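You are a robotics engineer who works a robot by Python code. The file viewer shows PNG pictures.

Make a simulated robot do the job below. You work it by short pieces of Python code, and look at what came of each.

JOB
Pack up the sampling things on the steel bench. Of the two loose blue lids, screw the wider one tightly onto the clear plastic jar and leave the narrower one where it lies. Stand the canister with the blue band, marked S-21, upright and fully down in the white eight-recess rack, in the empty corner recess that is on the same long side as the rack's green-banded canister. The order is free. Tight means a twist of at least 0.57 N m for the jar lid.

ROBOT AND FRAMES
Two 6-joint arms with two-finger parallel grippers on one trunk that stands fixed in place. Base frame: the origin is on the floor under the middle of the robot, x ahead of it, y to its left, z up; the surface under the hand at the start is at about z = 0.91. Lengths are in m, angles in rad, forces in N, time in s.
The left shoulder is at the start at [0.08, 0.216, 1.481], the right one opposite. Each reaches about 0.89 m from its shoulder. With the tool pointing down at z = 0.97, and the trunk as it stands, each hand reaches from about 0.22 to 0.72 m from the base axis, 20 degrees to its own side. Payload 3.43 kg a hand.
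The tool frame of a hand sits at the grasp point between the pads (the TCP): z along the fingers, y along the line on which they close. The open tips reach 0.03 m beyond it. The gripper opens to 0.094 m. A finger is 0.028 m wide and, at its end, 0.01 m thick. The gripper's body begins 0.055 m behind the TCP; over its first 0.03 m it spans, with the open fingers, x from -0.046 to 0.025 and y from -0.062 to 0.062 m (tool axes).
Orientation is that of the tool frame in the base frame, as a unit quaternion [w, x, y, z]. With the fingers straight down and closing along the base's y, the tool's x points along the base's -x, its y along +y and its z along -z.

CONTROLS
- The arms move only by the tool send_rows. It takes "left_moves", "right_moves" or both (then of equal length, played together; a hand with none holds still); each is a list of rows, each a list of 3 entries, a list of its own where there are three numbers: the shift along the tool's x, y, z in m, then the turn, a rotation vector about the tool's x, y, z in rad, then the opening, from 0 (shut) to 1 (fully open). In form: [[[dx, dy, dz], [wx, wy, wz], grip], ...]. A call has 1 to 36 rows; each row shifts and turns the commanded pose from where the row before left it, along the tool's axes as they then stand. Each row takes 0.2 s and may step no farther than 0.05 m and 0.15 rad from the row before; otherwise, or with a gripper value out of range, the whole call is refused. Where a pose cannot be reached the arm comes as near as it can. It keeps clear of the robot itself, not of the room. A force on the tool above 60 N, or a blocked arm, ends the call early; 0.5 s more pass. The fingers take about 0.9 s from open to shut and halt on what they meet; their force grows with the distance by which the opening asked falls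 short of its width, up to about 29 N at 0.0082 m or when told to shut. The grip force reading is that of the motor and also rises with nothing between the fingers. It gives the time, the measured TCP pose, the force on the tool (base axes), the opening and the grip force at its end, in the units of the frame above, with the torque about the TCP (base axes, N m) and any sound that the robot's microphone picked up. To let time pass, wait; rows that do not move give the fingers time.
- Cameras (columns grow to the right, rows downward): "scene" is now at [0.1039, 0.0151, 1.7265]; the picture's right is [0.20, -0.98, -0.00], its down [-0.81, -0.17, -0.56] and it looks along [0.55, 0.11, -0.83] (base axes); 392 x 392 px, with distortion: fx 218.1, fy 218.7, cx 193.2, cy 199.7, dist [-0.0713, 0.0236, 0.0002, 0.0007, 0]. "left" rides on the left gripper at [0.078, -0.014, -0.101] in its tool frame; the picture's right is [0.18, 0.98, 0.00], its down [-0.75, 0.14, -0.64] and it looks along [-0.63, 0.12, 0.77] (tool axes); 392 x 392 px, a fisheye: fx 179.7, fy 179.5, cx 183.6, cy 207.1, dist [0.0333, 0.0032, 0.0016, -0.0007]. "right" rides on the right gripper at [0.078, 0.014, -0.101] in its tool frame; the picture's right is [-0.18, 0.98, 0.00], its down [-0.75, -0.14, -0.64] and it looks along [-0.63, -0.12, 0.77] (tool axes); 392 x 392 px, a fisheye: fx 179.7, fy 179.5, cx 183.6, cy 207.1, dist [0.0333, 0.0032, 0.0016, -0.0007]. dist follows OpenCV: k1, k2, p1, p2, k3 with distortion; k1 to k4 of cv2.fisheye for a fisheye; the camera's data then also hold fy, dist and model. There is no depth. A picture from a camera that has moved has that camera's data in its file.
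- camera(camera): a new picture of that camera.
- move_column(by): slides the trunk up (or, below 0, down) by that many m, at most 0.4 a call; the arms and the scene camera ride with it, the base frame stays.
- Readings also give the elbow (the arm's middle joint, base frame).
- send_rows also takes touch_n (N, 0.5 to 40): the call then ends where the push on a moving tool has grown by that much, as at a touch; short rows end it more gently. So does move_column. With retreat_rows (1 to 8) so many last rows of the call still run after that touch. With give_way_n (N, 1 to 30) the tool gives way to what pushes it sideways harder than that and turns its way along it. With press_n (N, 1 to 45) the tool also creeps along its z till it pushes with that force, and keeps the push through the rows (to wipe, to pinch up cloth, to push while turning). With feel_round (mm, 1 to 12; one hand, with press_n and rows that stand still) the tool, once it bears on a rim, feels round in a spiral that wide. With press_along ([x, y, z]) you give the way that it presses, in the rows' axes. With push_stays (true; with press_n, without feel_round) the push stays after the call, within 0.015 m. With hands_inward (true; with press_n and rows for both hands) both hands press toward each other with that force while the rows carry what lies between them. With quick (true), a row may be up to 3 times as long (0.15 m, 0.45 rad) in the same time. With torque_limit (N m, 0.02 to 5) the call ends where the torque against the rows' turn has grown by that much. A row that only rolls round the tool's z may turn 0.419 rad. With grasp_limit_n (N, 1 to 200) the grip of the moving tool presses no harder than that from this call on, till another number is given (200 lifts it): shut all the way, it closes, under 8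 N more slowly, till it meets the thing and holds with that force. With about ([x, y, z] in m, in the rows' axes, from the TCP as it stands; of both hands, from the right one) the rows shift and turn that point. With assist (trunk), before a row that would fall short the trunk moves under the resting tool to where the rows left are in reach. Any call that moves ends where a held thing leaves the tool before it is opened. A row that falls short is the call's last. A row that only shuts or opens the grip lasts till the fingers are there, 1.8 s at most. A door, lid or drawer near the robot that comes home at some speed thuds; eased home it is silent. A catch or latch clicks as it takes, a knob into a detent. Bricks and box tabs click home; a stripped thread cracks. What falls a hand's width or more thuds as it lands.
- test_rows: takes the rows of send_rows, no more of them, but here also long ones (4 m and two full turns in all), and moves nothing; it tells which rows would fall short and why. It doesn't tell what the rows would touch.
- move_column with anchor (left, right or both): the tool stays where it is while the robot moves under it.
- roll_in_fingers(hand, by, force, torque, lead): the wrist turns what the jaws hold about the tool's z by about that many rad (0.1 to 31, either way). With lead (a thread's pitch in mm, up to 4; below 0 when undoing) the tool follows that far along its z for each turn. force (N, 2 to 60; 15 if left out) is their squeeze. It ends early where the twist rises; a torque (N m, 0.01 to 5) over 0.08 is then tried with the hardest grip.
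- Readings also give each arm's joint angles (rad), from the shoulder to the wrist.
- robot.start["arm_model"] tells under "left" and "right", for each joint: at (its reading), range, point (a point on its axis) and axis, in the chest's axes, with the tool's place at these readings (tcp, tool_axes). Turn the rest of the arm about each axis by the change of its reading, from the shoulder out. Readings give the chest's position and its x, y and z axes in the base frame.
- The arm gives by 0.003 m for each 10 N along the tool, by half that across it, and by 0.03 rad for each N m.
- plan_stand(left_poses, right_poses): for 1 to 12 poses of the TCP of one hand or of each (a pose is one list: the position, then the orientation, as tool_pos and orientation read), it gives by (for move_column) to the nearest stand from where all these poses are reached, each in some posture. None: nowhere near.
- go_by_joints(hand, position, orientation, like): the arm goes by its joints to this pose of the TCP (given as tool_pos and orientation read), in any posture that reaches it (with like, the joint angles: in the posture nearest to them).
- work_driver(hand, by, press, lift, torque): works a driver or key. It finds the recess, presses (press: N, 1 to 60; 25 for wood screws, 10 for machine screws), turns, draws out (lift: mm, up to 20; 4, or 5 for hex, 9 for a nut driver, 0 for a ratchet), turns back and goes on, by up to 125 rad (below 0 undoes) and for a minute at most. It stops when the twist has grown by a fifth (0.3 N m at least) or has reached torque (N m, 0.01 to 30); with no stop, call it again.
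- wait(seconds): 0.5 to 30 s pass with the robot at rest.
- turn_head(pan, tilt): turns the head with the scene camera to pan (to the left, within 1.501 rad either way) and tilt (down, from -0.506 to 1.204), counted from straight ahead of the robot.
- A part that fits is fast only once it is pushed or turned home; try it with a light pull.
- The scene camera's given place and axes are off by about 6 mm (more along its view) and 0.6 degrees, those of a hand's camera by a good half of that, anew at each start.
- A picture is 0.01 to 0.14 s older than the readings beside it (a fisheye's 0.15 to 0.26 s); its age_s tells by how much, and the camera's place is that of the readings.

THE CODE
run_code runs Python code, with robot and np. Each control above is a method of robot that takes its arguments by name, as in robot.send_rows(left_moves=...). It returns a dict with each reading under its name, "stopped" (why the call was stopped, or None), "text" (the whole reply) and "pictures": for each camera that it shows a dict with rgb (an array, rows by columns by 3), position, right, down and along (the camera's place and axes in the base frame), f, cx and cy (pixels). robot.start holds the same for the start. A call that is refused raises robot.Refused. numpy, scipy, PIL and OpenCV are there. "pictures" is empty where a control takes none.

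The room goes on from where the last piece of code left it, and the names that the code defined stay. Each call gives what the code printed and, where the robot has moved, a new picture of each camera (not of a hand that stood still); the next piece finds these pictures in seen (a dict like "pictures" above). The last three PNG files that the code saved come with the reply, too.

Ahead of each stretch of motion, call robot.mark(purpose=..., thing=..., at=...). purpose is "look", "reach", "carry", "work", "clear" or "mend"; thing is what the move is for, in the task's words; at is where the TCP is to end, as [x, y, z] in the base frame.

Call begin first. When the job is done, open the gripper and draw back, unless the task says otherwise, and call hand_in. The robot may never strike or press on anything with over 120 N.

Request:
begin()

```text
The code runs in /workdir/runs/start0.
clock: 0.0
left_tool_pos: [0.683, 0.2166, 1.1613]
left_orientation: [0.0, 0.0, 1.0, 0.0]
left_wrist_force: [-0.4, -0.6, 0.0]
left_torque: [-0.01, 0.03, 0.0]
left_width: 0.0942
left_grasp_force: 0.1
left_joint angles: [0.0, 0.855, 0.0, 1.14, 0.0, -1.995, 0.0]
left_elbow: [0.3771, 0.2163, 1.2734]
right_tool_pos: [0.6837, -0.2142, 1.1619]
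right_orientation: [0.0, 0.0, 1.0, 0.0]
right_wrist_force: [0.7, 0.4, 0.3]
right_torque: [0.01, 0.01, 0.01]
right_width: 0.094
right_grasp_force: 0.2
right_joint angles: [0.0, 0.855, 0.0, 1.14, 0.0, -1.995, 0.0]
right_elbow: [0.3757, -0.2169, 1.2724]
trunk travel left (down, up): [-0.812, 0.028]
chest position: [-0.0001, -0.0003, 1.4807]
chest axes: [[1.0, 0.0, -0.0004], [0.0, 1.0, 0.0], [0.0004, 0.0, 1.0]]
head pan, tilt: [0.204, 0.97]
at 0 s; pictures: scene, right, left
```

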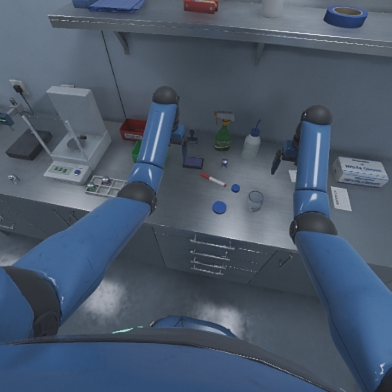

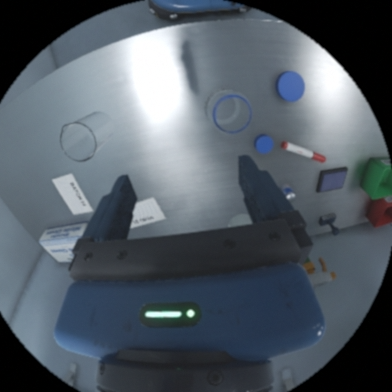

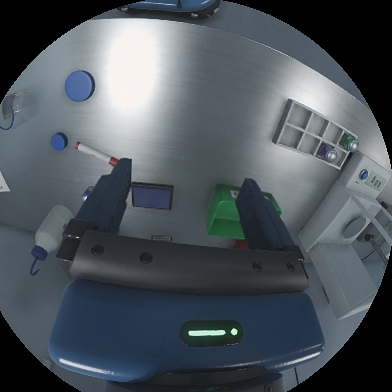

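```python
from PIL import Image
import cv2
S=robot.start
print(S.keys())
for k,p in S['pictures'].items():
    print(k,{a:(b if a!='rgb' else b.shape) for a,b in p.items()})
print(S['arm_model'])
def show(p,name,box=None,s=3):
    im=p['rgb']
    if box: im=im[box[1]:box[3],box[0]:box[2]]
    im=cv2.resize(np.ascontiguousarray(im),None,fx=s,fy=s,interpolation=cv2.INTER_CUBIC)
    Image.fromarray(im).save(name)
for k,p in S['pictures'].items(): show(p,k+'0.png')
```

```text
dict_keys(['stopped', 'text', 'clock', 'left_tool_pos', 'left_orientation', 'left_wrist_force', 'left_torque', 'left_width', 'left_grasp_force', 'left_joint angles', 'left_elbow', 'right_tool_pos', 'right_orientation', 'right_wrist_force', 'right_torque', 'right_width', 'right_grasp_force', 'right_joint angles', 'right_elbow', 'trunk travel left (down, up)', 'chest position', 'chest axes', 'head pan, tilt', 'pictures', 'arm_model'])
scene {'position': array([0.1039, 0.0151, 1.7265]), 'right': array([ 2.021e-01, -9.794e-01, -1.000e-04]), 'down': array([-0.8084, -0.1668, -0.5644]), 'along': array([ 0.5528,  0.1141, -0.8255]), 'f': 218.1, 'cx': 193.2, 'cy': 199.7, 'fy': 218.7, 'dist': array([-0.0713,  0.0236,  0.0002,  0.0007,  0.    ]), 'model': 'radial', 'age_s': 0.124, 'rgb': (392, 392, 3)}
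right {'position': array([ 0.6061, -0.2007,  1.2648]), 'right': array([ 1.840e-01,  9.829e-01, -4.000e-04]), 'down': array([ 0.7547, -0.141 ,  0.6408]), 'along': array([ 0.6298, -0.1182, -0.7677]), 'f': 179.7, 'cx': 183.6, 'cy': 207.1, 'fy': 179.5, 'dist': array([ 0.0333,  0.0032,  0.0016, -0.0007]), 'model': 'fisheye', 'age_s': 0.18, 'rgb': (392, 392, 3)}
left {'position': array([0.6058, 0.2008, 1.2629]), 'right': array([-0.1846,  0.9828, -0.    ]), 'down': array([0.7539, 0.1416, 0.6415]), 'along': array([ 0.6305,  0.1184, -0.7671]), 'f': 179.7, 'cx': 183.6, 'cy': 207.1, 'fy': 179.5, 'dist': array([ 0.0333,  0.0032,  0.0016, -0.0007]), 'model': 'fisheye', 'age_s': 0.171, 'rgb': (392, 392, 3)}
{'left': {'at': [0.0, 0.85451, 0.0, 1.13987, 0.0, -1.99421, 0.0], 'range': [[-1.8675, 1.8675], [-1.15192, 2.16421], [0.0, 0.0], [0.03491, 2.56563], [-2.86234, 2.86234], [-2.00713, 2.00713], [-3.00197, 3.00197]], 'point': [[0.0794, 0.2156, 0.1021], [0.0795, 0.2156, 0.0002], [0.1615, 0.2156, -0.0711], [0.3772, 0.2156, -0.2097], [0.4851, 0.2156, -0.2017], [0.6819, 0.2157, -0.1128], [0.6819, 0.2156, -0.1828]], 'axis': [[-0.0004, 0.0, 1.0], [0.0, -1.0, 0.0], [0.0, 0.0, 0.0], [0.0, -1.0, 0.0], [-0.9115, 0.0, -0.4113], [0.0, -1.0, 0.0], [-0.0004, 0.0, 1.0]], 'slides': [False, False, False, False, False, False, False], 'tcp': [0.682, 0.2156, -0.3178], 'tool_axes': [[-1.0, 0.0, -0.0004], [0.0, 1.0, 0.0], [0.0004, 0.0, -1.0]]}, 'right': {'at': [0.0, 0.85486, 0.0, 1.1404, 0.0, -1.99509, 0.00017], 'range': [[-1.8675, 1.8675], [-1.15192, 2.16421], [0.0, 0.0], [0.03491, 2.56563], [-2.86234, 2.86234], [-2.00713, 2.00713], [-3.00197, 3.00197]], 'point': [[0.0794, -0.2156, 0.1021], [0.0795, -0.2156, 0.0002], [0.1615, -0.2156, -0.0711], [0.3773, -0.2156, -0.2096], [0.4851, -0.2156, -0.2015], [0.6819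, -0.2156, -0.1125], [0.6819, -0.2156, -0.1825]], 'axis': [[0.0004, 0.0, -1.0], [0.0, -1.0, 0.0], [0.0, 0.0, 0.0], [0.0, -1.0, 0.0], [0.9112, 0.0, 0.412], [0.0, -1.0, 0.0], [0.0004, 0.0, -1.0]], 'slides': [False, False, False, False, False, False, False], 'tcp': [0.682, -0.2156, -0.3175], 'tool_axes': [[-1.0, 0.0001, -0.0004], [0.0001, 1.0, 0.0], [0.0004, 0.0, -1.0]]}}
at 0 s; pictures: scene0.png, right0.png, left0.png
```

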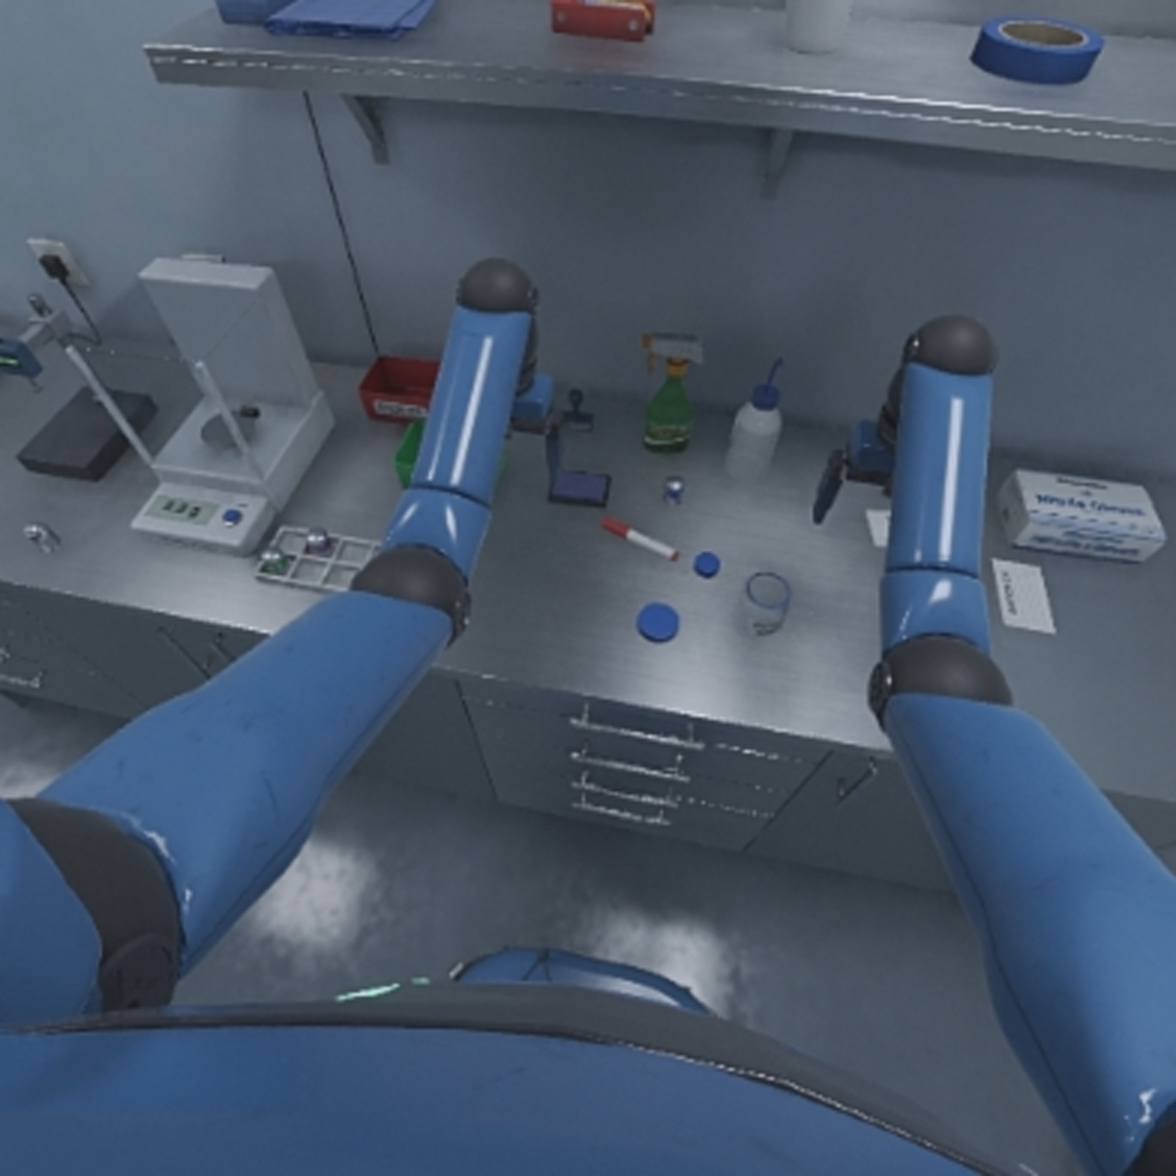

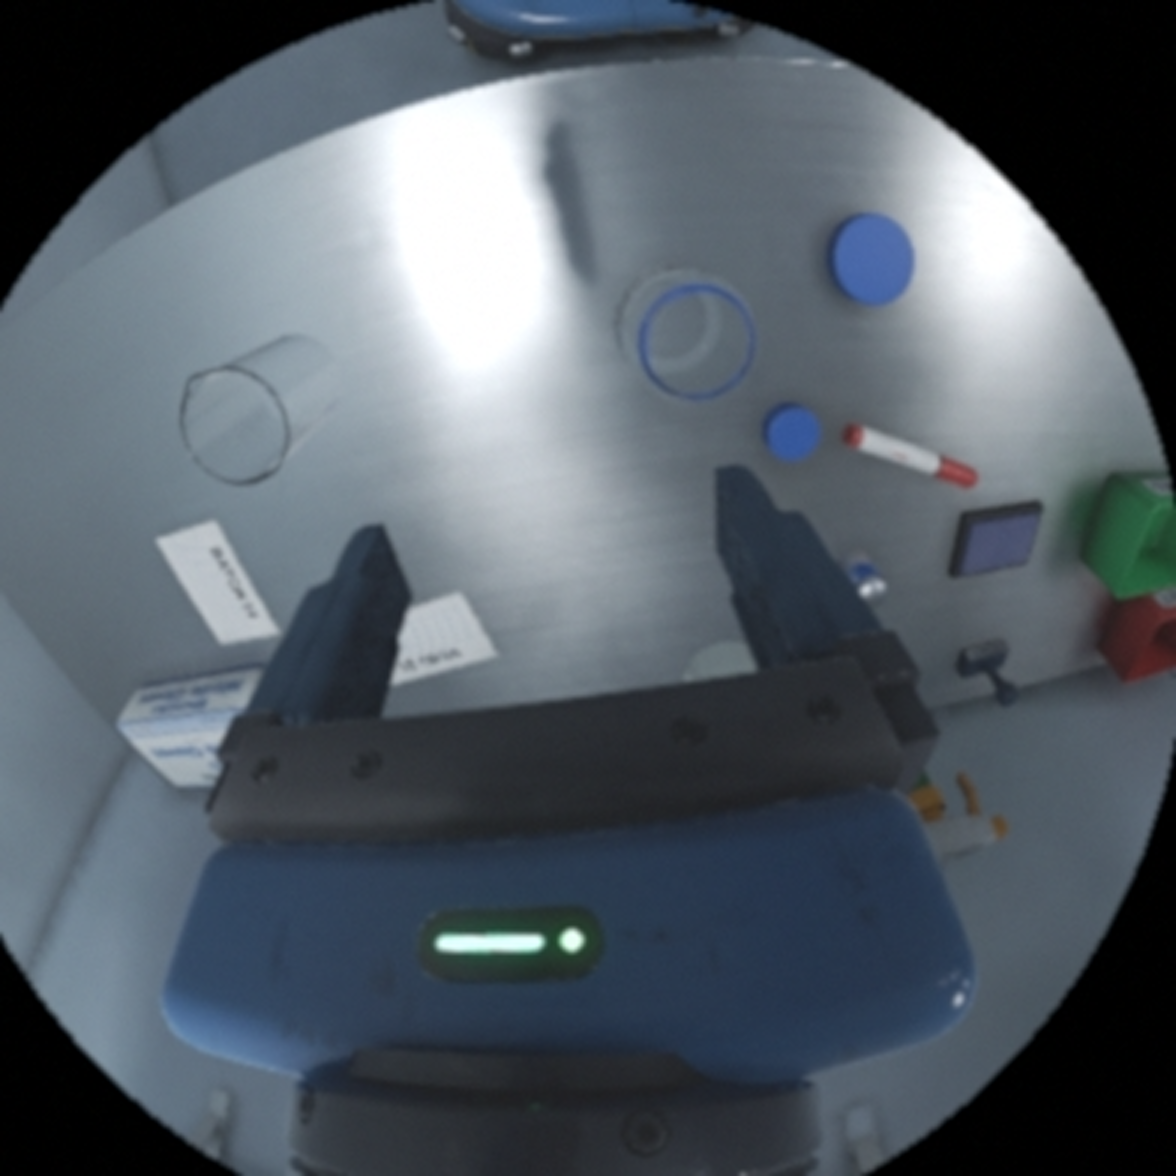

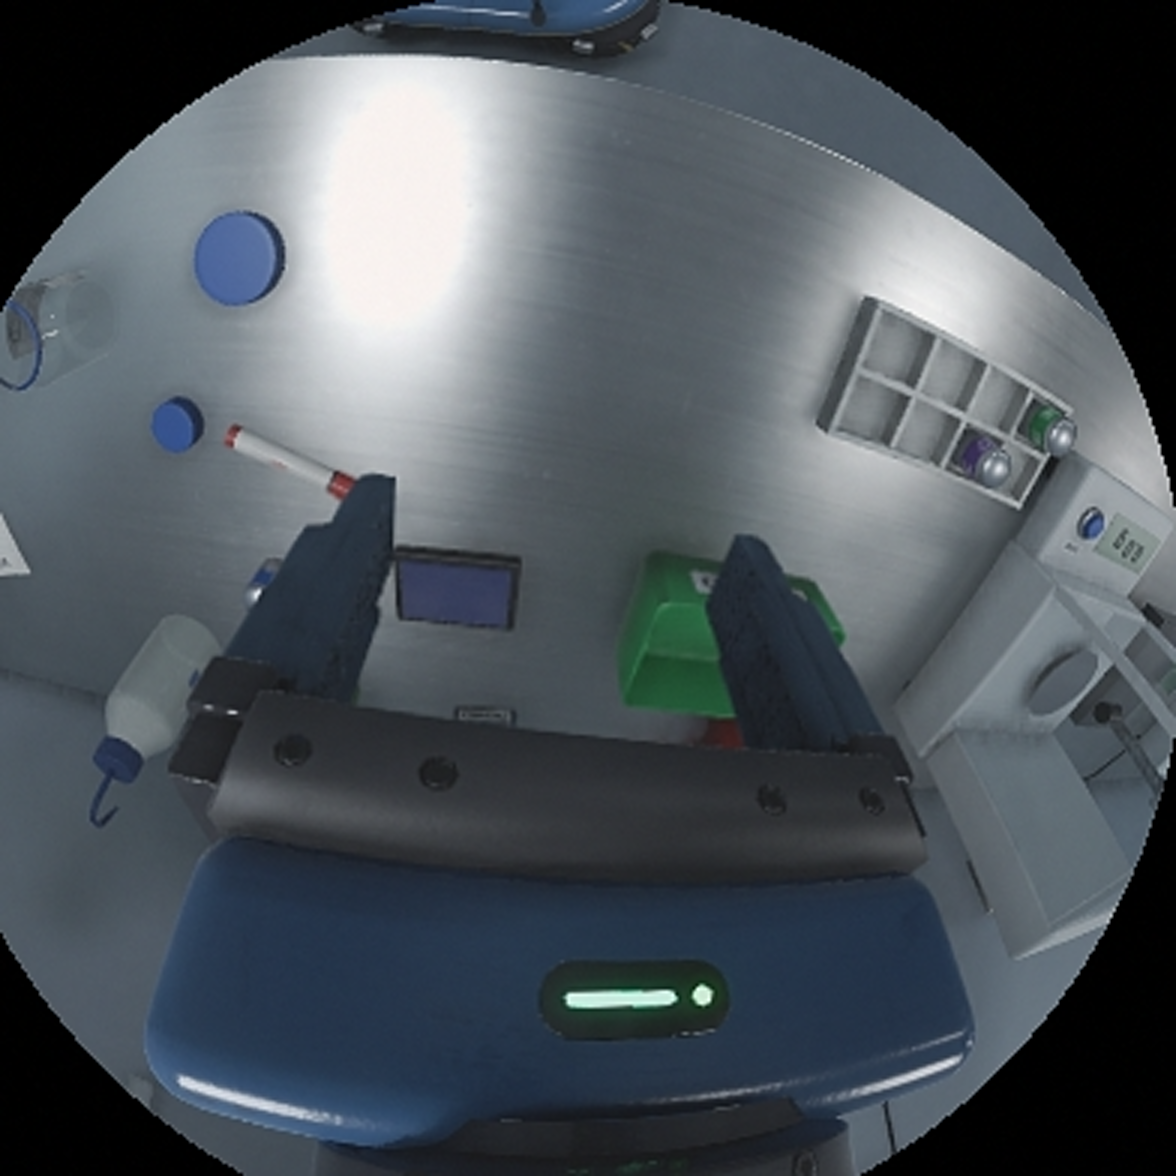

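```python
from scipy.spatial.transform import Rotation as Rot
from scipy.optimize import least_squares
np.set_printoptions(precision=4,suppress=True,linewidth=150)
def Kof(p): return np.array([[p['f'],0,p['cx']],[0,p['fy'],p['cy']],[0,0,1.]])
def Rof(p):
    R=np.array([p['right'],p['down'],p['along']]).T
    u,s,vt=np.linalg.svd(R); return u@vt
def ray(p,uv):
    uv=np.array(uv,float).reshape(-1,1,2)
    if p['model']=='fisheye':
        x=(uv[:,0,0]-p['cx'])/p['f']; y=(uv[:,0,1]-p['cy'])/p['fy']
        td=np.hypot(x,y)+1e-12; t=td.copy(); k=p['dist']
        for i in range(30):
            t=td/(1+k[0]*t**2+k[1]*t**4+k[2]*t**6+k[3]*t**8)
        d=np.c_[x/td*np.sin(t),y/td*np.sin(t),np.cos(t)]
    else:
        n=cv2.undistortPoints(uv,Kof(p),np.array(p['dist']))[:,0]
        d=np.c_[n,np.ones(len(n))]; d/=np.linalg.norm(d,axis=1)[:,None]
    return (d@Rof(p).T).squeeze()
def proj(p,X):
    X=np.array(X,float).reshape(-1,3); c=(X-p['position'])@Rof(p); k=p['dist']
    if p['model']=='fisheye':
        r=np.hypot(c[:,0],c[:,1])+1e-12; t=np.arctan2(r,c[:,2]); td=t*(1+k[0]*t**2+k[1]*t**4+k[2]*t**6+k[3]*t**8)
        x=c[:,0]/r*td; y=c[:,1]/r*td
    else:
        a=c[:,0]/c[:,2]; b=c[:,1]/c[:,2]; r2=a*a+b*b; m=1+k[0]*r2+k[1]*r2**2+k[4]*r2**3
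        x=a*m+2*k[2]*a*b+k[3]*(r2+2*a*a); y=b*m+k[2]*(r2+2*b*b)+2*k[3]*a*b
    return np.c_[x*p['f']+p['cx'],y*p['fy']+p['cy']].squeeze()
def onz(p,uv,z):
    d=np.atleast_2d(ray(p,uv)); t=(z-p['position'][2])/d[:,2]
    return (p['position']+d*t[:,None]).squeeze()
def tri(obs):
    A=np.zeros((3,3));b=np.zeros(3)
    for p,uv in obs:
        d=ray(p,uv); M=np.eye(3)-np.outer(d,d); A+=M; b+=M@p['position']
    X=np.linalg.solve(A,b)
    return X,[ (proj(p,X)-np.array(uv)).round(1) for p,uv in obs]
def u3(x,y,s=3,o=(0,0)): return ((x+.5)/s-.5+o[0],(y+.5)/s-.5+o[1])
def avg(cam,n=6):
    ps=[robot.camera(camera=cam)['pictures'][cam] for i in range(n)]
    p=dict(ps[-1]); p['rgb']=np.mean([q['rgb'].astype(float) for q in ps],0).round().astype(np.uint8); return p
def ortho(p,name,c,half,z,res=0.0005,gain=1.0,step=0.01):
    # top view: picture up = +x, left = +y
    n=int(2*half/res); g=(np.arange(n)-n/2+.5)*res
    yy,xx=np.meshgrid(c[1]-g,c[0]-g)
    uv=proj(p,np.c_[xx.ravel(),yy.ravel(),np.full(n*n,z)]).reshape(n,n,2).astype(np.float32)
    im=cv2.remap(p['rgb'],uv[...,0],uv[...,1],cv2.INTER_CUBIC)
    im=np.clip(im*gain,0,255).astype(np.uint8)
    if name: Image.fromarray(im).save(name)
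    return im
P0={c:avg(c) for c in ['scene','left','right']}
s,l,r=P0['scene'],P0['left'],P0['right']
print('lid',tri([(s,u3(658,621)),(l,u3(236,259)),(r,u3(874,259))]))
print('lid lr',tri([(l,u3(236,259)),(r,u3(874,259))]))
print('small',tri([(s,u3(707,563)),(l,u3(173,425)),(r,u3(794,434))]))
print('jar',tri([(s,u3(768,590)),(r,u3(697,342))]))
print('can',tri([(s,u3(674,483)),(r,u3(872,587)),(l,u3(254,595))]))
print('green',tri([(s,u3(270,556)),(l,u3(1060,436))]))
print('purple',tri([(s,u3(316,535)),(l,u3(994,467))]))
show(s,'a.png',(180,140,290,230),10)
show(s,'b.png',(0,130,150,220),8)
show(l,'c.png',(255,80,385,190),9)
```

```text
lid (array([0.6313, 0.0051, 0.919 ]), [array([0.7, 0.1]), array([ 1. , -0.1]), array([0.9, 0.1])])
lid lr (array([0.6313, 0.003 , 0.919 ]), [array([ 0., -0.]), array([0., 0.])])
small (array([ 0.7505, -0.055 ,  0.9223]), [array([0.7, 0.1]), array([0.7, 0.1]), array([ 0.9, -0.1])])
jar (array([ 0.6675, -0.1359,  0.9863]), [array([0.3, 0.3]), array([1. , 0.6])])
can (array([0.8778, 0.0142, 0.9512]), [array([0.9, 0.7]), array([1.3, 0.9]), array([1.1, 0.1])])
green (array([0.6061, 0.6036, 0.95  ]), [array([0.2, 0.3]), array([0.4, 0.6])])
purple (array([0.6532, 0.5448, 0.9561]), [array([0.4, 0.6]), array([0.8, 1.3])])
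at 0 s; pictures: a.png, b.png, c.png
```

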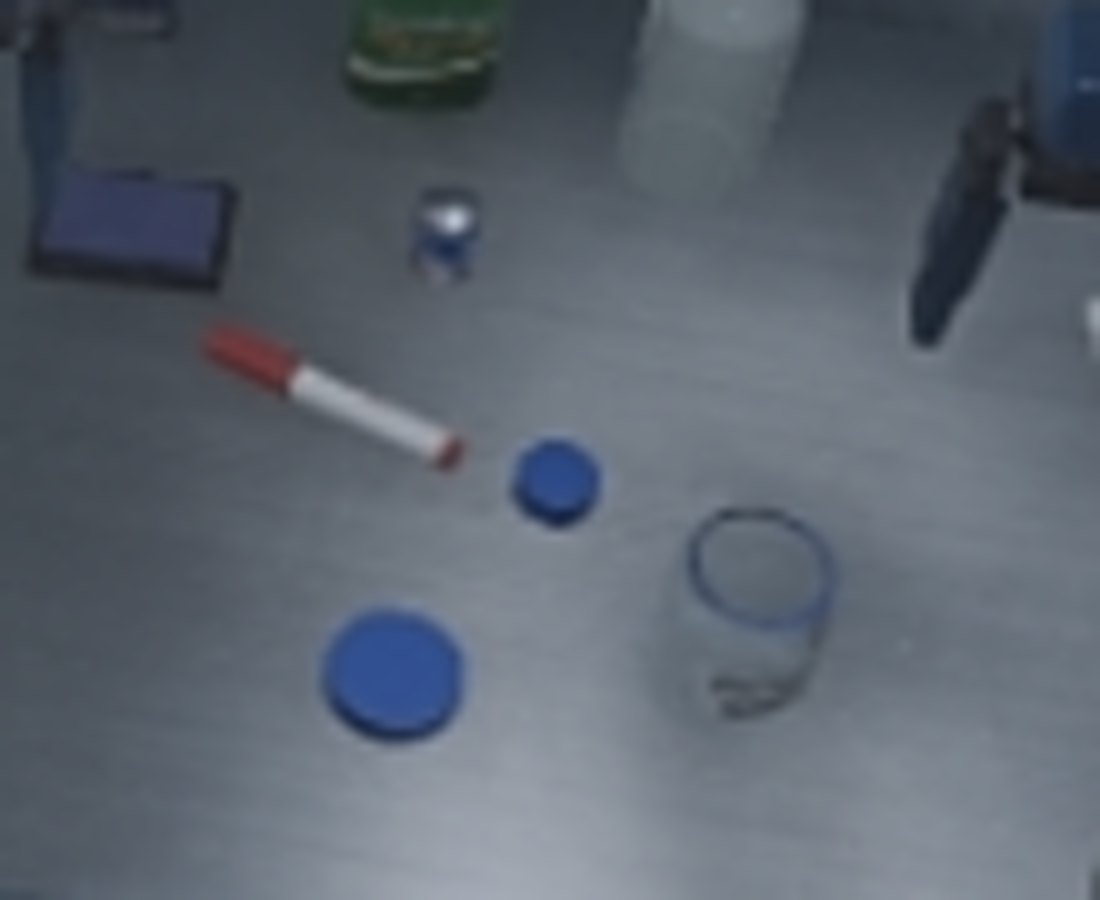

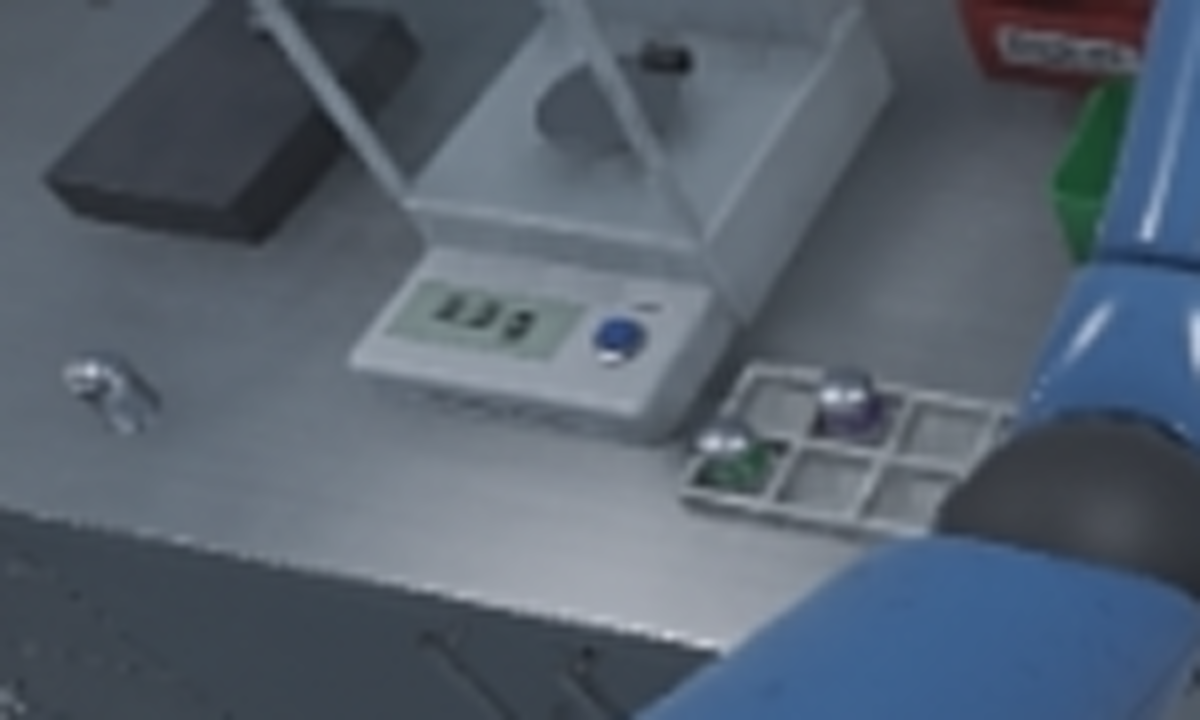

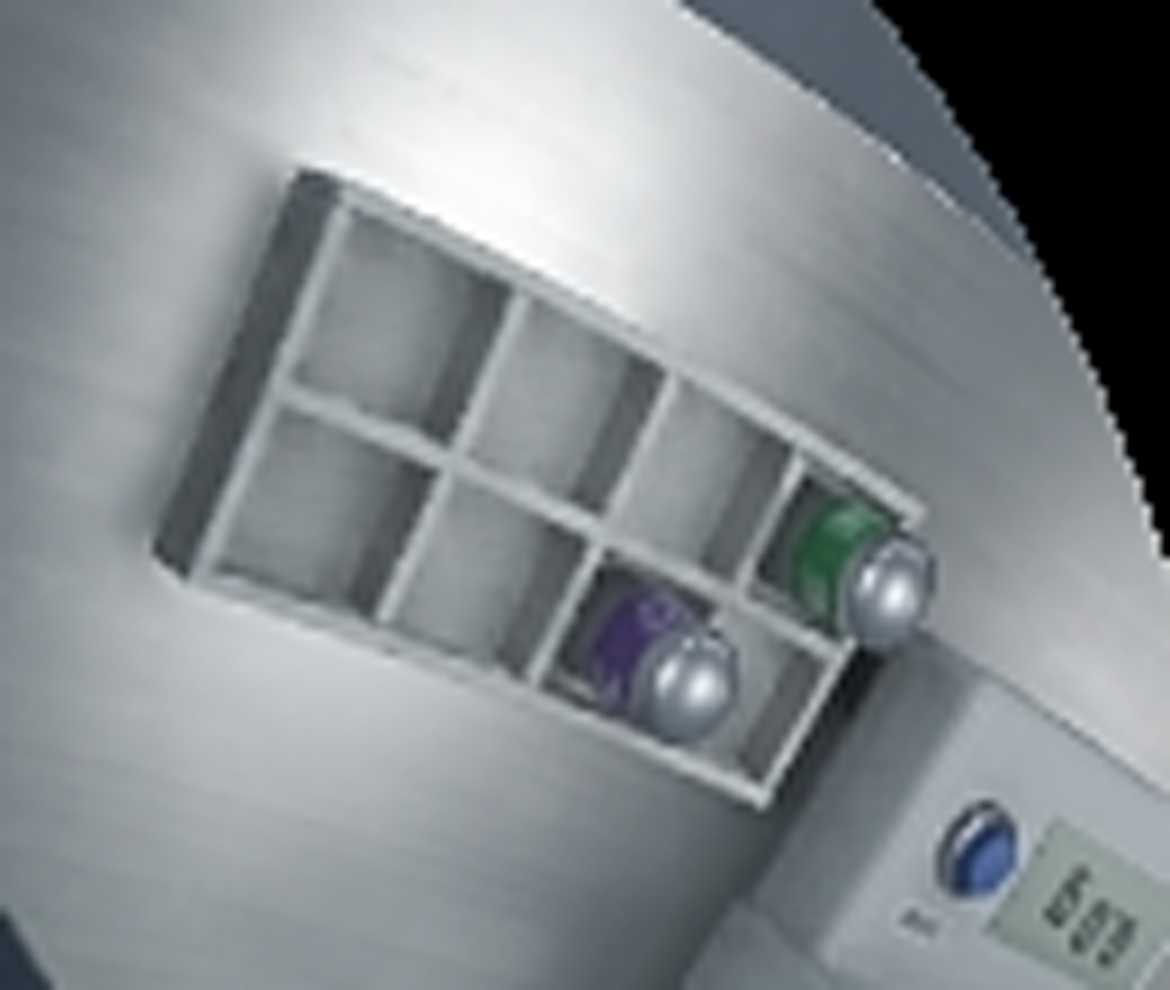

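```python
show(r,'a.png',(195,60,315,160),10)
show(l,'b.png',(0,60,110,160),10)
ortho(l,'c.png',(0.63,0.52),0.15,0.928,res=0.0003)
```

```text
at 0 s; pictures: a.png, b.png, c.png
```

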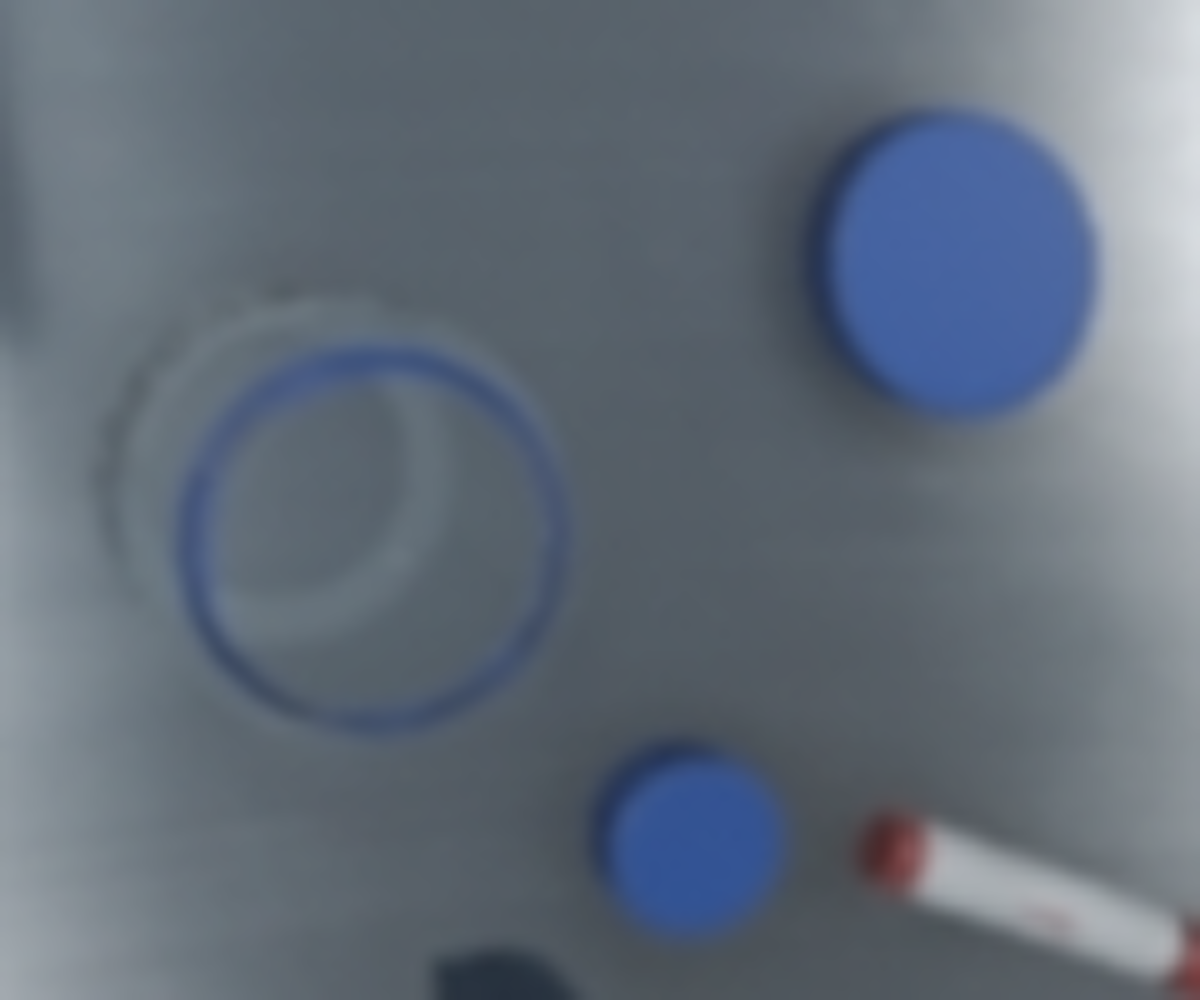

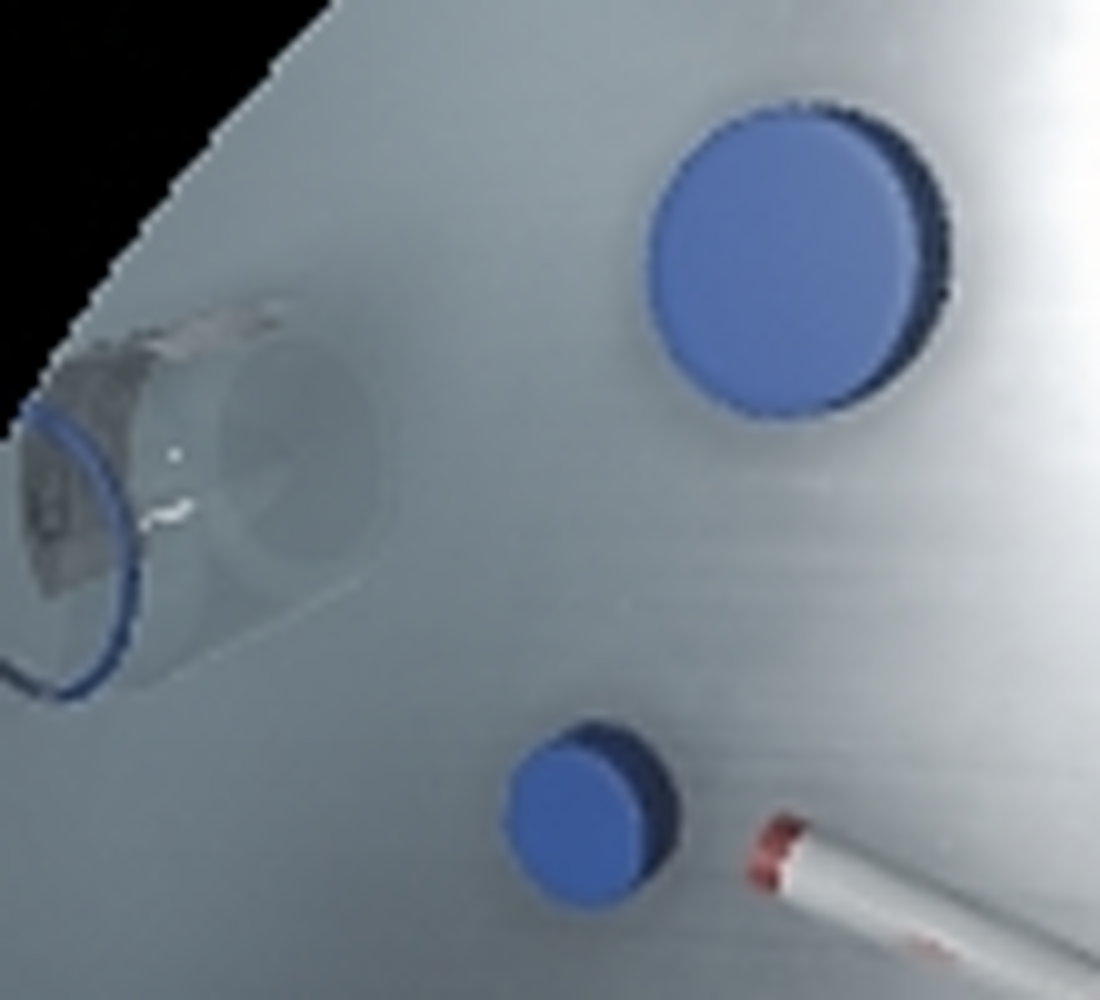

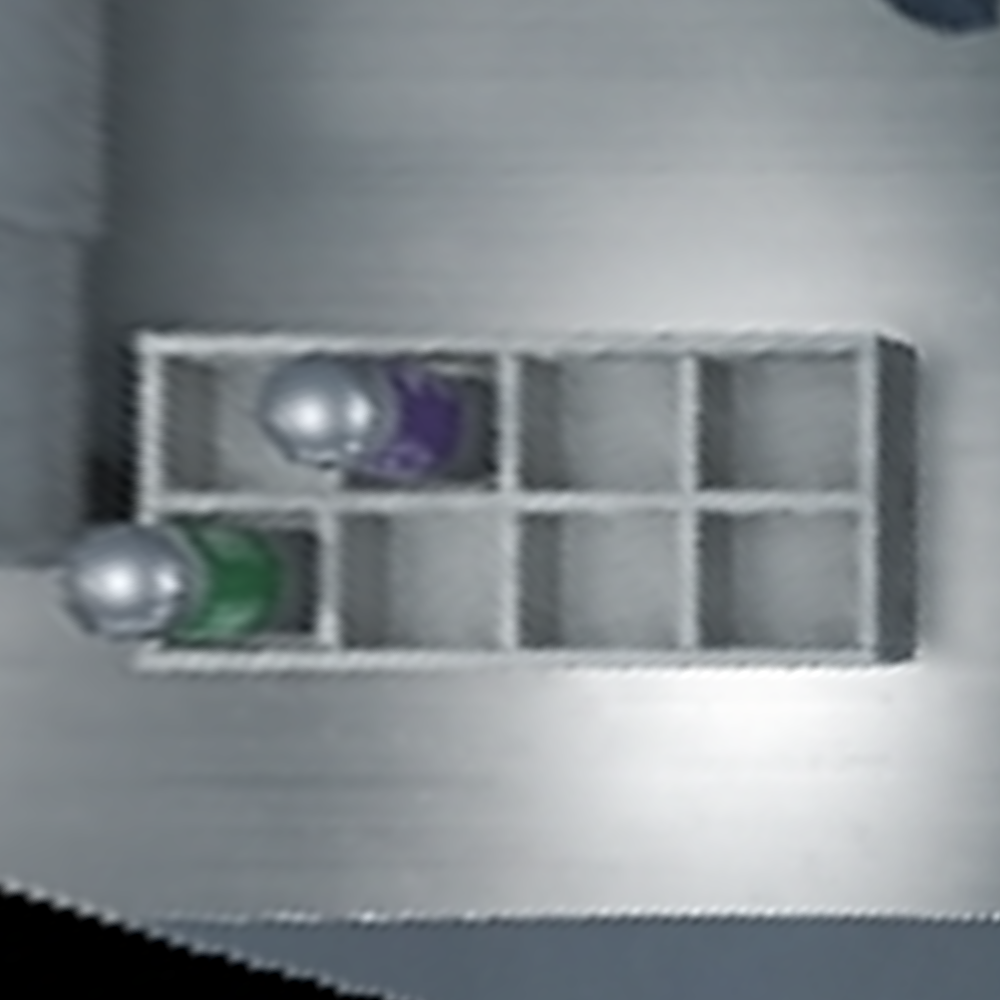

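```python
def circ(c,rad,n=200):
    a=np.linspace(0,2*np.pi,n); return np.c_[c[0]+rad*np.cos(a),c[1]+rad*np.sin(a),np.full(n,c[2])]
def fitc(obs,x0,fixz=None):
    def f(x):
        z=x[2] if fixz is None else fixz
        out=[]
        for p,uv in obs:
            X=np.atleast_2d(onz(p,uv,z)); out+=list(np.hypot(X[:,0]-x[0],X[:,1]-x[1])-x[3])
        return np.array(out)*1000
    q=least_squares(f,x0); return q.x,np.std(q.fun)
def U(pts,s,o): return [u3(x,y,s,o) for x,y in pts]
lid_r=U([(830,260),(955,110),(1099,268),(968,421),(868,155),(1055,155),(1062,375),(872,372)],10,(195,60))
lid_l=U([(648,268),(790,105),(920,260),(780,420),(692,150),(882,150),(880,372),(685,375)],10,(0,60))
print('lid',fitc([(r,lid_r),(l,lid_l)],[.63,0,.92,.033]))
lidb_l=U([(951,255),(915,150),(912,365)],10,(0,60)); lidb_r=U([(808,260),(845,155),(850,368)],10,(195,60))
print('lid bottom',fitc([(r,lidb_r),(l,lidb_l)],[.63,0,.91,.033]))
jar_r=U([(200,540),(380,362),(560,535),(375,722),(250,415),(508,410),(505,668),(248,672)],10,(195,60))
jar_l=U([(35,412),(100,475),(127,570),(105,665),(55,695),(5,672)],10,(0,60))
jar_s=U([(692,560),(755,513),(830,575),(770,625)],10,(180,140))
print('jar',fitc([(r,jar_r),(l,jar_l)],[.667,-.137,.986,.03]))
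print('jar',fitc([(r,jar_r),(l,jar_l),(s,jar_s)],[.667,-.137,.986,.03]))
jb=U([(120,480),(290,305),(455,470),(290,642),(170,360),(408,595)],10,(195,60))
print('jar base',fitc([(r,jb)],[.667,-.137,.91,.03],fixz=0.907))
# rack corners, left+scene
for a,b in [((765,800),(748,368)),((922,515),(684,492)),((598,537),(882,455)),((735,598),(800,443))]:
    print(tri([(l,u3(*a,9,(255,80))),(s,u3(*b,8,(0,130)))]))
print('spray',onz(s,u3(666,440),.907),'wash',onz(s,u3(746,468),.907),'can base',onz(s,u3(441,262,10,(180,140)),.907),'far can',onz(s,u3(135,410,8,(0,130)),.907))
print('beaker',onz(r,u3(295,380),.907))
print('shelf?',[onz(s,u3(150,50),z) for z in (1.4,1.5)],[onz(s,u3(1100,130),z) for z in (1.4,1.5)], 'wall',onz(s,u3(620,400),.907))
print('green bin',onz(l,u3(650,552),.95),onz(l,u3(625,705),.97))
AM=S['arm_model']
def fk(h,q,cz=1.4807,pts=False):
    m=AM[h]; R=np.eye(3); t=np.zeros(3); P=[]
    for i in range(7):
        ax=np.array(m['axis'][i]); p=np.array(m['point'][i]); P.append(R@p+t+[0,0,cz])
        Ri=Rot.from_rotvec(ax*(q[i]-m['at'][i])).as_matrix()
        t=R@(p-Ri@p)+t; R=R@Ri
    T=np.array(m['tool_axes']).T
    o=(R@np.array(m['tcp'])+t+[0,0,cz],R@T)
    return o+(np.array(P),) if pts else o
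def ik(h,p,R,q0,cz):
    idx=[0,1,3,4,5,6]
    def f(x):
        q=np.zeros(7);q[idx]=x; a,b=fk(h,q,cz); return np.r_[a-p,0.2*Rot.from_matrix(b.T@R).as_rotvec()]
    o=least_squares(f,np.array(q0)[idx],method='lm'); q=np.zeros(7);q[idx]=o.x; return q,np.linalg.norm(o.fun)
D0=np.diag([-1.,1,-1])
def ori(az,tilt,roll):
    # tool z leans by tilt from straight down toward azimuth az; roll about tool z (deg)
    return Rot.from_euler('z',az,degrees=True).as_matrix()@Rot.from_euler('y',-tilt,degrees=True).as_matrix()@D0@Rot.from_euler('z',roll,degrees=True).as_matrix()
q0=S['left_joint angles']
for az in (-40,-50,-60,-70):
  for j7 in (2.8,-2.8):
    R=ori(az,80,180); p=np.array([.667,-.138,.946])-0.012*R[:,2]
    q,e=ik('left',p,R,[-.4,.3,0,1.4,0,-.6,j7],1.42); print(az,q,round(e,4),fk('left',q,1.42,True)[2][[3,5]].ravel())
for p in ([.631,.003,.94],[.631,.003,1.04],[.667,-.138,1.05],[.667,-.138,1.0]):
    q,e=ik('right',np.array(p),ori(0,0,0),q0,1.42); print(q,e,fk('right',q,1.42,True)[2][[3,5]].ravel())
```

```text
lid (array([0.6314, 0.0026, 0.9216, 0.0307]), np.float64(0.24154545631118665))
lid bottom (array([0.6317, 0.0036, 0.9109, 0.031 ]), np.float64(0.15710052775083647))
jar (array([ 0.6664, -0.1376,  0.9927,  0.0284]), np.float64(0.6165994140051017))
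jar (array([ 0.6661, -0.1367,  0.9924,  0.0284]), np.float64(1.520592365269857))
jar base (array([ 0.669 , -0.1346,  0.9103,  0.0333]), np.float64(0.45105776416867926))
(array([0.6791, 0.633 , 0.9255]), [array([0.4, 0.7]), array([0.2, 0.4])])
(array([0.5819, 0.6236, 0.9323]), [array([0. , 0.1]), array([0., 0.])])
(array([0.6323, 0.5213, 0.9263]), [array([0.8, 0.9]), array([0.4, 0.4])])
(array([0.6295, 0.5726, 0.9296]), [array([0.3, 0.5]), array([0.2, 0.2])])
spray [1.0315 0.0468 0.907 ] wash [ 0.9892 -0.1017  0.907 ] can base [0.8893 0.0184 0.907 ] far can [0.5852 1.0275 0.907 ]
beaker [ 0.6512 -0.3907  0.907 ]
shelf? [array([1.2373, 0.9632, 1.4   ]), array([0.8902, 0.6728, 1.5   ])] [array([ 1.1946, -0.4585,  1.4   ]), array([ 0.8606, -0.3134,  1.5   ])] wall [1.1259 0.1483 0.907 ]
green bin [0.7881 0.3041 0.95  ] [0.9229 0.3218 0.97  ]
-40 [-0.472   0.412   0.      0.8925  1.9376 -0.2387  1.1545] 0.0 [ 0.2391  0.1342  1.103   0.5033 -0.0006  0.9836]
-40 [-0.4718  0.4119  0.      0.8925 -1.204   0.2391 -1.9871] 0.0 [ 0.2391  0.1342  1.103   0.5033 -0.0006  0.9838]
-50 [-0.3994  0.4669  0.      0.8026  1.7776 -0.4764  1.2504] 0.0 [0.2603 0.1393 1.1133 0.5296 0.0257 0.9836]
-50 [-0.3994  0.4669  0.      0.8026  1.7776 -0.4764 -5.0328] 0.0 [0.2603 0.1393 1.1133 0.5296 0.0257 0.9836]
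-60 [-0.3374  0.5758  0.      0.6128  1.7516 -0.7107  1.1862] 0.0 [0.2951 0.14   1.1365 0.5601 0.0471 0.9836]
-60 [-0.3374  0.5758  0.      0.6128  1.7516 -0.7107 -5.097 ] 0.0 [0.2951 0.14   1.1365 0.5601 0.0471 0.9836]
-70 [-0.2929  0.7867  0.      0.2182  1.7792 -0.9198  0.9959] 0.0059 [0.3503 0.134  1.1906 0.5879 0.0624 0.989 ]
-70 [-0.2929  0.7867  0.      0.2182  1.7792 -0.9198 -5.2873] 0.0059 [0.3503 0.134  1.1906 0.5879 0.0624 0.989 ]
[-0.3774  0.7562  0.      0.8142  0.0001 -1.5707  0.3775] 1.2564955885376152e-16 [ 0.3358 -0.114   1.1821  0.631   0.003   1.145 ]
[-0.3774  0.7703  0.      1.102   0.0002 -1.8725  0.3775] 1.2125188307977636e-16 [ 0.3389 -0.1128  1.186   0.631   0.003   1.245 ]
[-0.1313  0.7751  0.      1.1249  0.0001 -1.9002  0.1314] 3.1448069615591354e-17 [ 0.3572 -0.1789  1.1873  0.667  -0.138   1.255 ]
[-0.1313  0.7486  0.      1.0164  0.0001 -1.7652  0.1314] 1.1770406731283915e-16 [ 0.351  -0.1797  1.18    0.667  -0.138   1.205 ]
at 0 s; pictures: none, as the robot has not moved
```

```python
from scipy.spatial.transform import Slerp
from scipy.interpolate import CubicSpline, PchipInterpolator
def q2R(q): return Rot.from_quat([q[1],q[2],q[3],q[0]]).as_matrix()
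def R2q(R): x=Rot.from_matrix(R).as_quat(); return [x[3],x[0],x[1],x[2]]
last=dict(S)
def pose(h,o=None):
    o=o or last; return np.array(o[h+'_tool_pos']),q2R(o[h+'_orientation'])
def rep(o,hs=('left','right')):
    global last; last={**last,**o}
    print('t',o.get('clock'),'stopped',o['stopped'],'chest',o.get('chest position'))
    for h in hs:
        if h+'_tool_pos' in o: print(h,*[f"{k}={np.array(o[h+'_'+k])}" for k in ('tool_pos','orientation','wrist_force','torque','width','grasp_force','joint angles')])
    for ln in o['text'].split('\n'):
        if not ln.startswith(('left_','right_','clock','chest','head','trunk')): print('  >',ln)
def torows(start,poses,grips):
    p,R=start; rows=[]
    if np.isscalar(grips): grips=[grips]*len(poses)
    for (p2,R2),g in zip(poses,grips):
        rows.append([(R.T@(p2-p)).tolist(),Rot.from_matrix(R.T@R2).as_rotvec().tolist(),float(g)]); p,R=p2,R2
    return rows
def ease(n,a=0.2):
    t=(np.arange(n)+.5)/n; v=np.minimum(1,np.minimum(t,1-t)/a+0.15); return np.cumsum(v)/v.sum()
def cart(keys,n,a=0.2):
    P=np.array([k[0] for k in keys]); Rs=Rot.from_matrix([k[1] for k in keys])
    d=[max(np.linalg.norm(P[i+1]-P[i]),0.2*(Rs[i].inv()*Rs[i+1]).magnitude(),1e-6) for i in range(len(P)-1)]
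    t=np.r_[0,np.cumsum(d)]; t/=t[-1]; f=PchipInterpolator(t,P); sl=Slerp(t,Rs)
    return [(f(u),sl(min(u,1)).as_matrix()) for u in ease(n,a)]
def chk(h,poses,q,cz,every=3):
    q=np.array(q)
    for i,(p,R) in enumerate(poses):
        q,e=ik(h,p,R,q,cz)
        if i%every==0 or i==len(poses)-1: print(i,p,'q',q.round(2),'e',round(e,4),'cam',(p+R@[.078,0,-.101]).round(3),'elb',fk(h,q,cz,True)[2][3].round(3))
    return q
def mx(rows): return max(np.linalg.norm(x[0]) for x in rows),max(np.linalg.norm(x[1]) for x in rows)
LID=np.array([.6314,.0028]); JAR=np.array([.6664,-.1376])
RL=ori(-50,80,180); RR=ori(170,0,0)
cz=1.42
pl0=np.array([.683,.2156,1.102]); pr0=np.array([.683,-.2156,1.102])
qw,e=ik('left',np.array([.55,.15,1.02]),RL,[-.0,.2,0,1.4,1.3,-.9,1.8],cz); print(qw,e)
n=26
LP=[fk('left',np.array(q0)+(qw-np.array(q0))*u,cz) for u in ease(n,.15)]
chk('left',LP,q0,cz); print(mx(torows((pl0,D0),LP,1)))
RP=cart([(pr0,D0),(np.r_[LID,1.0]+[.01,-.07,.06],ori(115,0,0)),(np.r_[LID,1.0],RR)],n,.15)
chk('right',RP,q0,cz); print(mx(torows((pr0,D0),RP,1)))
print(robot.plan_stand(right_poses=[[*LID,.939,*R2q(RR)],[*JAR,1.06,*R2q(RR)]],left_poses=[[.659,-.129,.95,*R2q(RL)]])['text'])
```

```text
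[ 0.2555 -0.0129  0.      1.6942  1.3292 -1.1592  1.7715] 2.7543265430944007e-16
0 [0.6815 0.2145 1.0983] q [ 0.    0.84  0.    1.15  0.02 -1.98  0.02] e 0.0 cam [0.603 0.215 1.199] elb [0.375 0.217 1.207]
3 [0.6752 0.2039 1.0661] q [ 0.03  0.76  0.    1.2   0.15 -1.9   0.2 ] e 0.0 cam [0.593 0.204 1.163] elb [0.355 0.224 1.182]
6 [0.6634 0.1885 1.0331] q [ 0.06  0.65  0.    1.27  0.32 -1.79  0.43] e 0.0 cam [0.579 0.189 1.128] elb [0.327 0.231 1.153]
9 [0.6483 0.1729 1.01  ] q [ 0.09  0.53  0.    1.35  0.49 -1.69  0.66] e 0.0 cam [0.565 0.174 1.107] elb [0.295 0.236 1.127]
12 [0.6307 0.159  0.997 ] q [ 0.13  0.42  0.    1.42  0.66 -1.58  0.89] e 0.0 cam [0.552 0.164 1.097] elb [0.26  0.239 1.105]
15 [0.6114 0.1486 0.9932] q [ 0.16  0.31  0.    1.49  0.84 -1.47  1.11] e 0.0 cam [0.539 0.162 1.097] elb [0.223 0.239 1.086]
18 [0.591  0.1432 0.9974] q [ 0.19  0.2   0.    1.56  1.01 -1.36  1.34] e 0.0 cam [0.526 0.171 1.103] elb [0.185 0.236 1.072]
21 [0.5695 0.144  1.0077] q [ 0.23  0.08  0.    1.63  1.18 -1.25  1.57] e 0.0 cam [0.511 0.191 1.111] elb [0.145 0.231 1.062]
24 [0.5521 0.1491 1.0186] q [ 0.25 -0.    0.    1.69  1.31 -1.17  1.75] e 0.0 cam [0.497 0.213 1.114] elb [0.115 0.225 1.058]
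25 [0.55 0.15 1.02] q [ 0.26 -0.01  0.    1.69  1.33 -1.16  1.77] e 0.0 cam [0.495 0.216 1.114] elb [0.111 0.224 1.057]
(np.float64(0.014326419734928673), np.float64(0.12690657737740352))
0 [ 0.682  -0.2129  1.102 ] q [-0.    0.85  0.    1.14  0.   -1.99 -0.03] e 0.0 cam [ 0.604 -0.216  1.203] elb [ 0.377 -0.214  1.21 ]
3 [ 0.6741 -0.1908  1.1005] q [-0.04  0.83  0.    1.18  0.   -2.01 -0.29] e 0.0 cam [ 0.6   -0.216  1.201] elb [ 0.372 -0.203  1.203]
6 [ 0.6649 -0.1623  1.0952] q [-0.09  0.8   0.    1.22  0.   -2.02 -0.63] e 0.0 cam [ 0.606 -0.214  1.196] elb [ 0.364 -0.19   1.195]
9 [ 0.6566 -0.134   1.0871] q [-0.14  0.78  0.    1.24  0.   -2.02 -0.96] e 0.0 cam [ 0.621 -0.203  1.188] elb [ 0.357 -0.176  1.188]
12 [ 0.6494 -0.1057  1.0766] q [-0.19  0.76  0.    1.24  0.   -2.   -1.29] e 0.0 cam [ 0.643 -0.183  1.178] elb [ 0.351 -0.163  1.183]
15 [ 0.6433 -0.0775  1.0646] q [-0.24  0.75  0.    1.22  0.   -1.97 -1.63] e 0.0 cam [ 0.666 -0.152  1.166] elb [ 0.345 -0.151  1.18 ]
18 [ 0.6383 -0.0494  1.0494] q [-0.29  0.74  0.    1.18  0.   -1.93 -1.96] e 0.0 cam [ 0.687 -0.11   1.15 ] elb [ 0.341 -0.138  1.178]
21 [ 0.6342 -0.0214  1.0249] q [-0.34  0.74  0.    1.11  0.   -1.85 -2.3 ] e 0.0 cam [ 0.702 -0.059  1.126] elb [ 0.336 -0.126  1.178]
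24 [0.6317 0.0002 1.0027] q [-0.37  0.75  0.    1.02  0.   -1.77 -2.56] e 0.0 cam [ 0.708 -0.016  1.104] elb [ 0.335 -0.116  1.181]
25 [0.6314 0.0028 1.    ] q [-0.38  0.75  0.    1.01  0.   -1.76 -2.59] e 0.0 cam [ 0.708 -0.011  1.101] elb [ 0.335 -0.115  1.181]
(np.float64(0.013268215822132157), np.float64(0.12784811557532244))
by: None
at 0 s; pictures: scene
```

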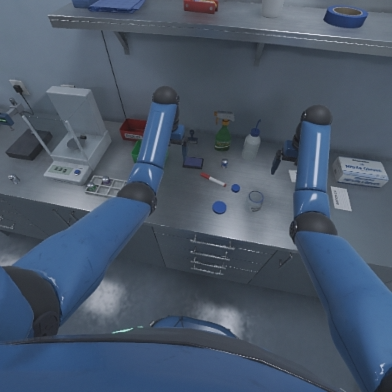

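```python
def ps(**k): return robot.plan_stand(**k)['text']
print(ps(right_poses=[[*LID,.939,*R2q(RR)]]))
print(ps(right_poses=[[*JAR,1.06,*R2q(RR)]]))
print(ps(right_poses=[[*LID,.939,*R2q(RR)],[*JAR,1.06,*R2q(RR)],[*JAR,1.01,*R2q(RR)]]))
for az in (-35,-40,-45,-50,-60): print(az,ps(left_poses=[[.659,-.129,.95,*R2q(ori(az,80,180))]]))
for tilt in (55,65,75):
  for az in (-14,-20,-25,-30):
    R=ori(az,tilt,180); p=np.array([.88,.014,.945])-0.018*R[:,2]
    print('can',tilt,az,ps(left_poses=[[*p,*R2q(R)]]))
```

```text
by: -0.2
by: 0.0
by: None
-35 by: -0.3
-40 by: -0.3
-45 by: -0.3
-50 by: -0.3
-60 by: -0.3
can 55 -14 by: None
can 55 -20 by: -0.4
can 55 -25 by: -0.4
can 55 -30 by: None
can 65 -14 by: None
can 65 -20 by: -0.4
can 65 -25 by: -0.4
can 65 -30 by: -0.4
can 75 -14 by: None
can 75 -20 by: -0.4
can 75 -25 by: -0.4
can 75 -30 by: -0.4
at 0 s; pictures: scene
```

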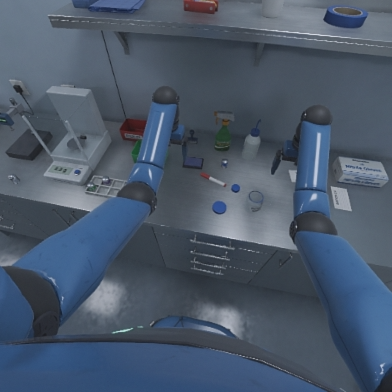

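```python
up=np.array([0,0,.06])
Ls=pose('left'); Rs=pose('right')
def sh(P): return [(p+up,R) for p,R in P]
rr=torows(Rs,sh(RP+[(np.r_[LID,.939],RR),(np.r_[LID,1.05],RR),(np.r_[JAR,1.05],RR),(np.r_[JAR,1.01],RR)]),1)
print(robot.test_rows(right_moves=rr)['text'])
ll=torows(Ls,sh(LP+[(np.array([.596,-.054,.96]),RL),(np.array([.659,-.129,.95]),RL)]),1)
print(robot.test_rows(left_moves=ll)['text'])
print(robot.test_rows(left_moves=ll[:26],right_moves=rr[:26])['text'])
```

```text
right hand would fall short: row 4, 5, 6, 7, 8, 9, 10, 11 (row 4: joint 5 at its end (1 is at the shoulder); short by 0.006 m and 0.07 rad; another posture of the arm reaches the last pose; with assist the robot looks for a place from which the rows are in reach)
every row is in reach
right hand would fall short: row 4 (row 4: joint 5 at its end (1 is at the shoulder); short by 0.006 m and 0.07 rad; another posture of the arm reaches the last pose; with assist the robot looks for a place from which the rows are in reach)
at 0 s; pictures: scene
```

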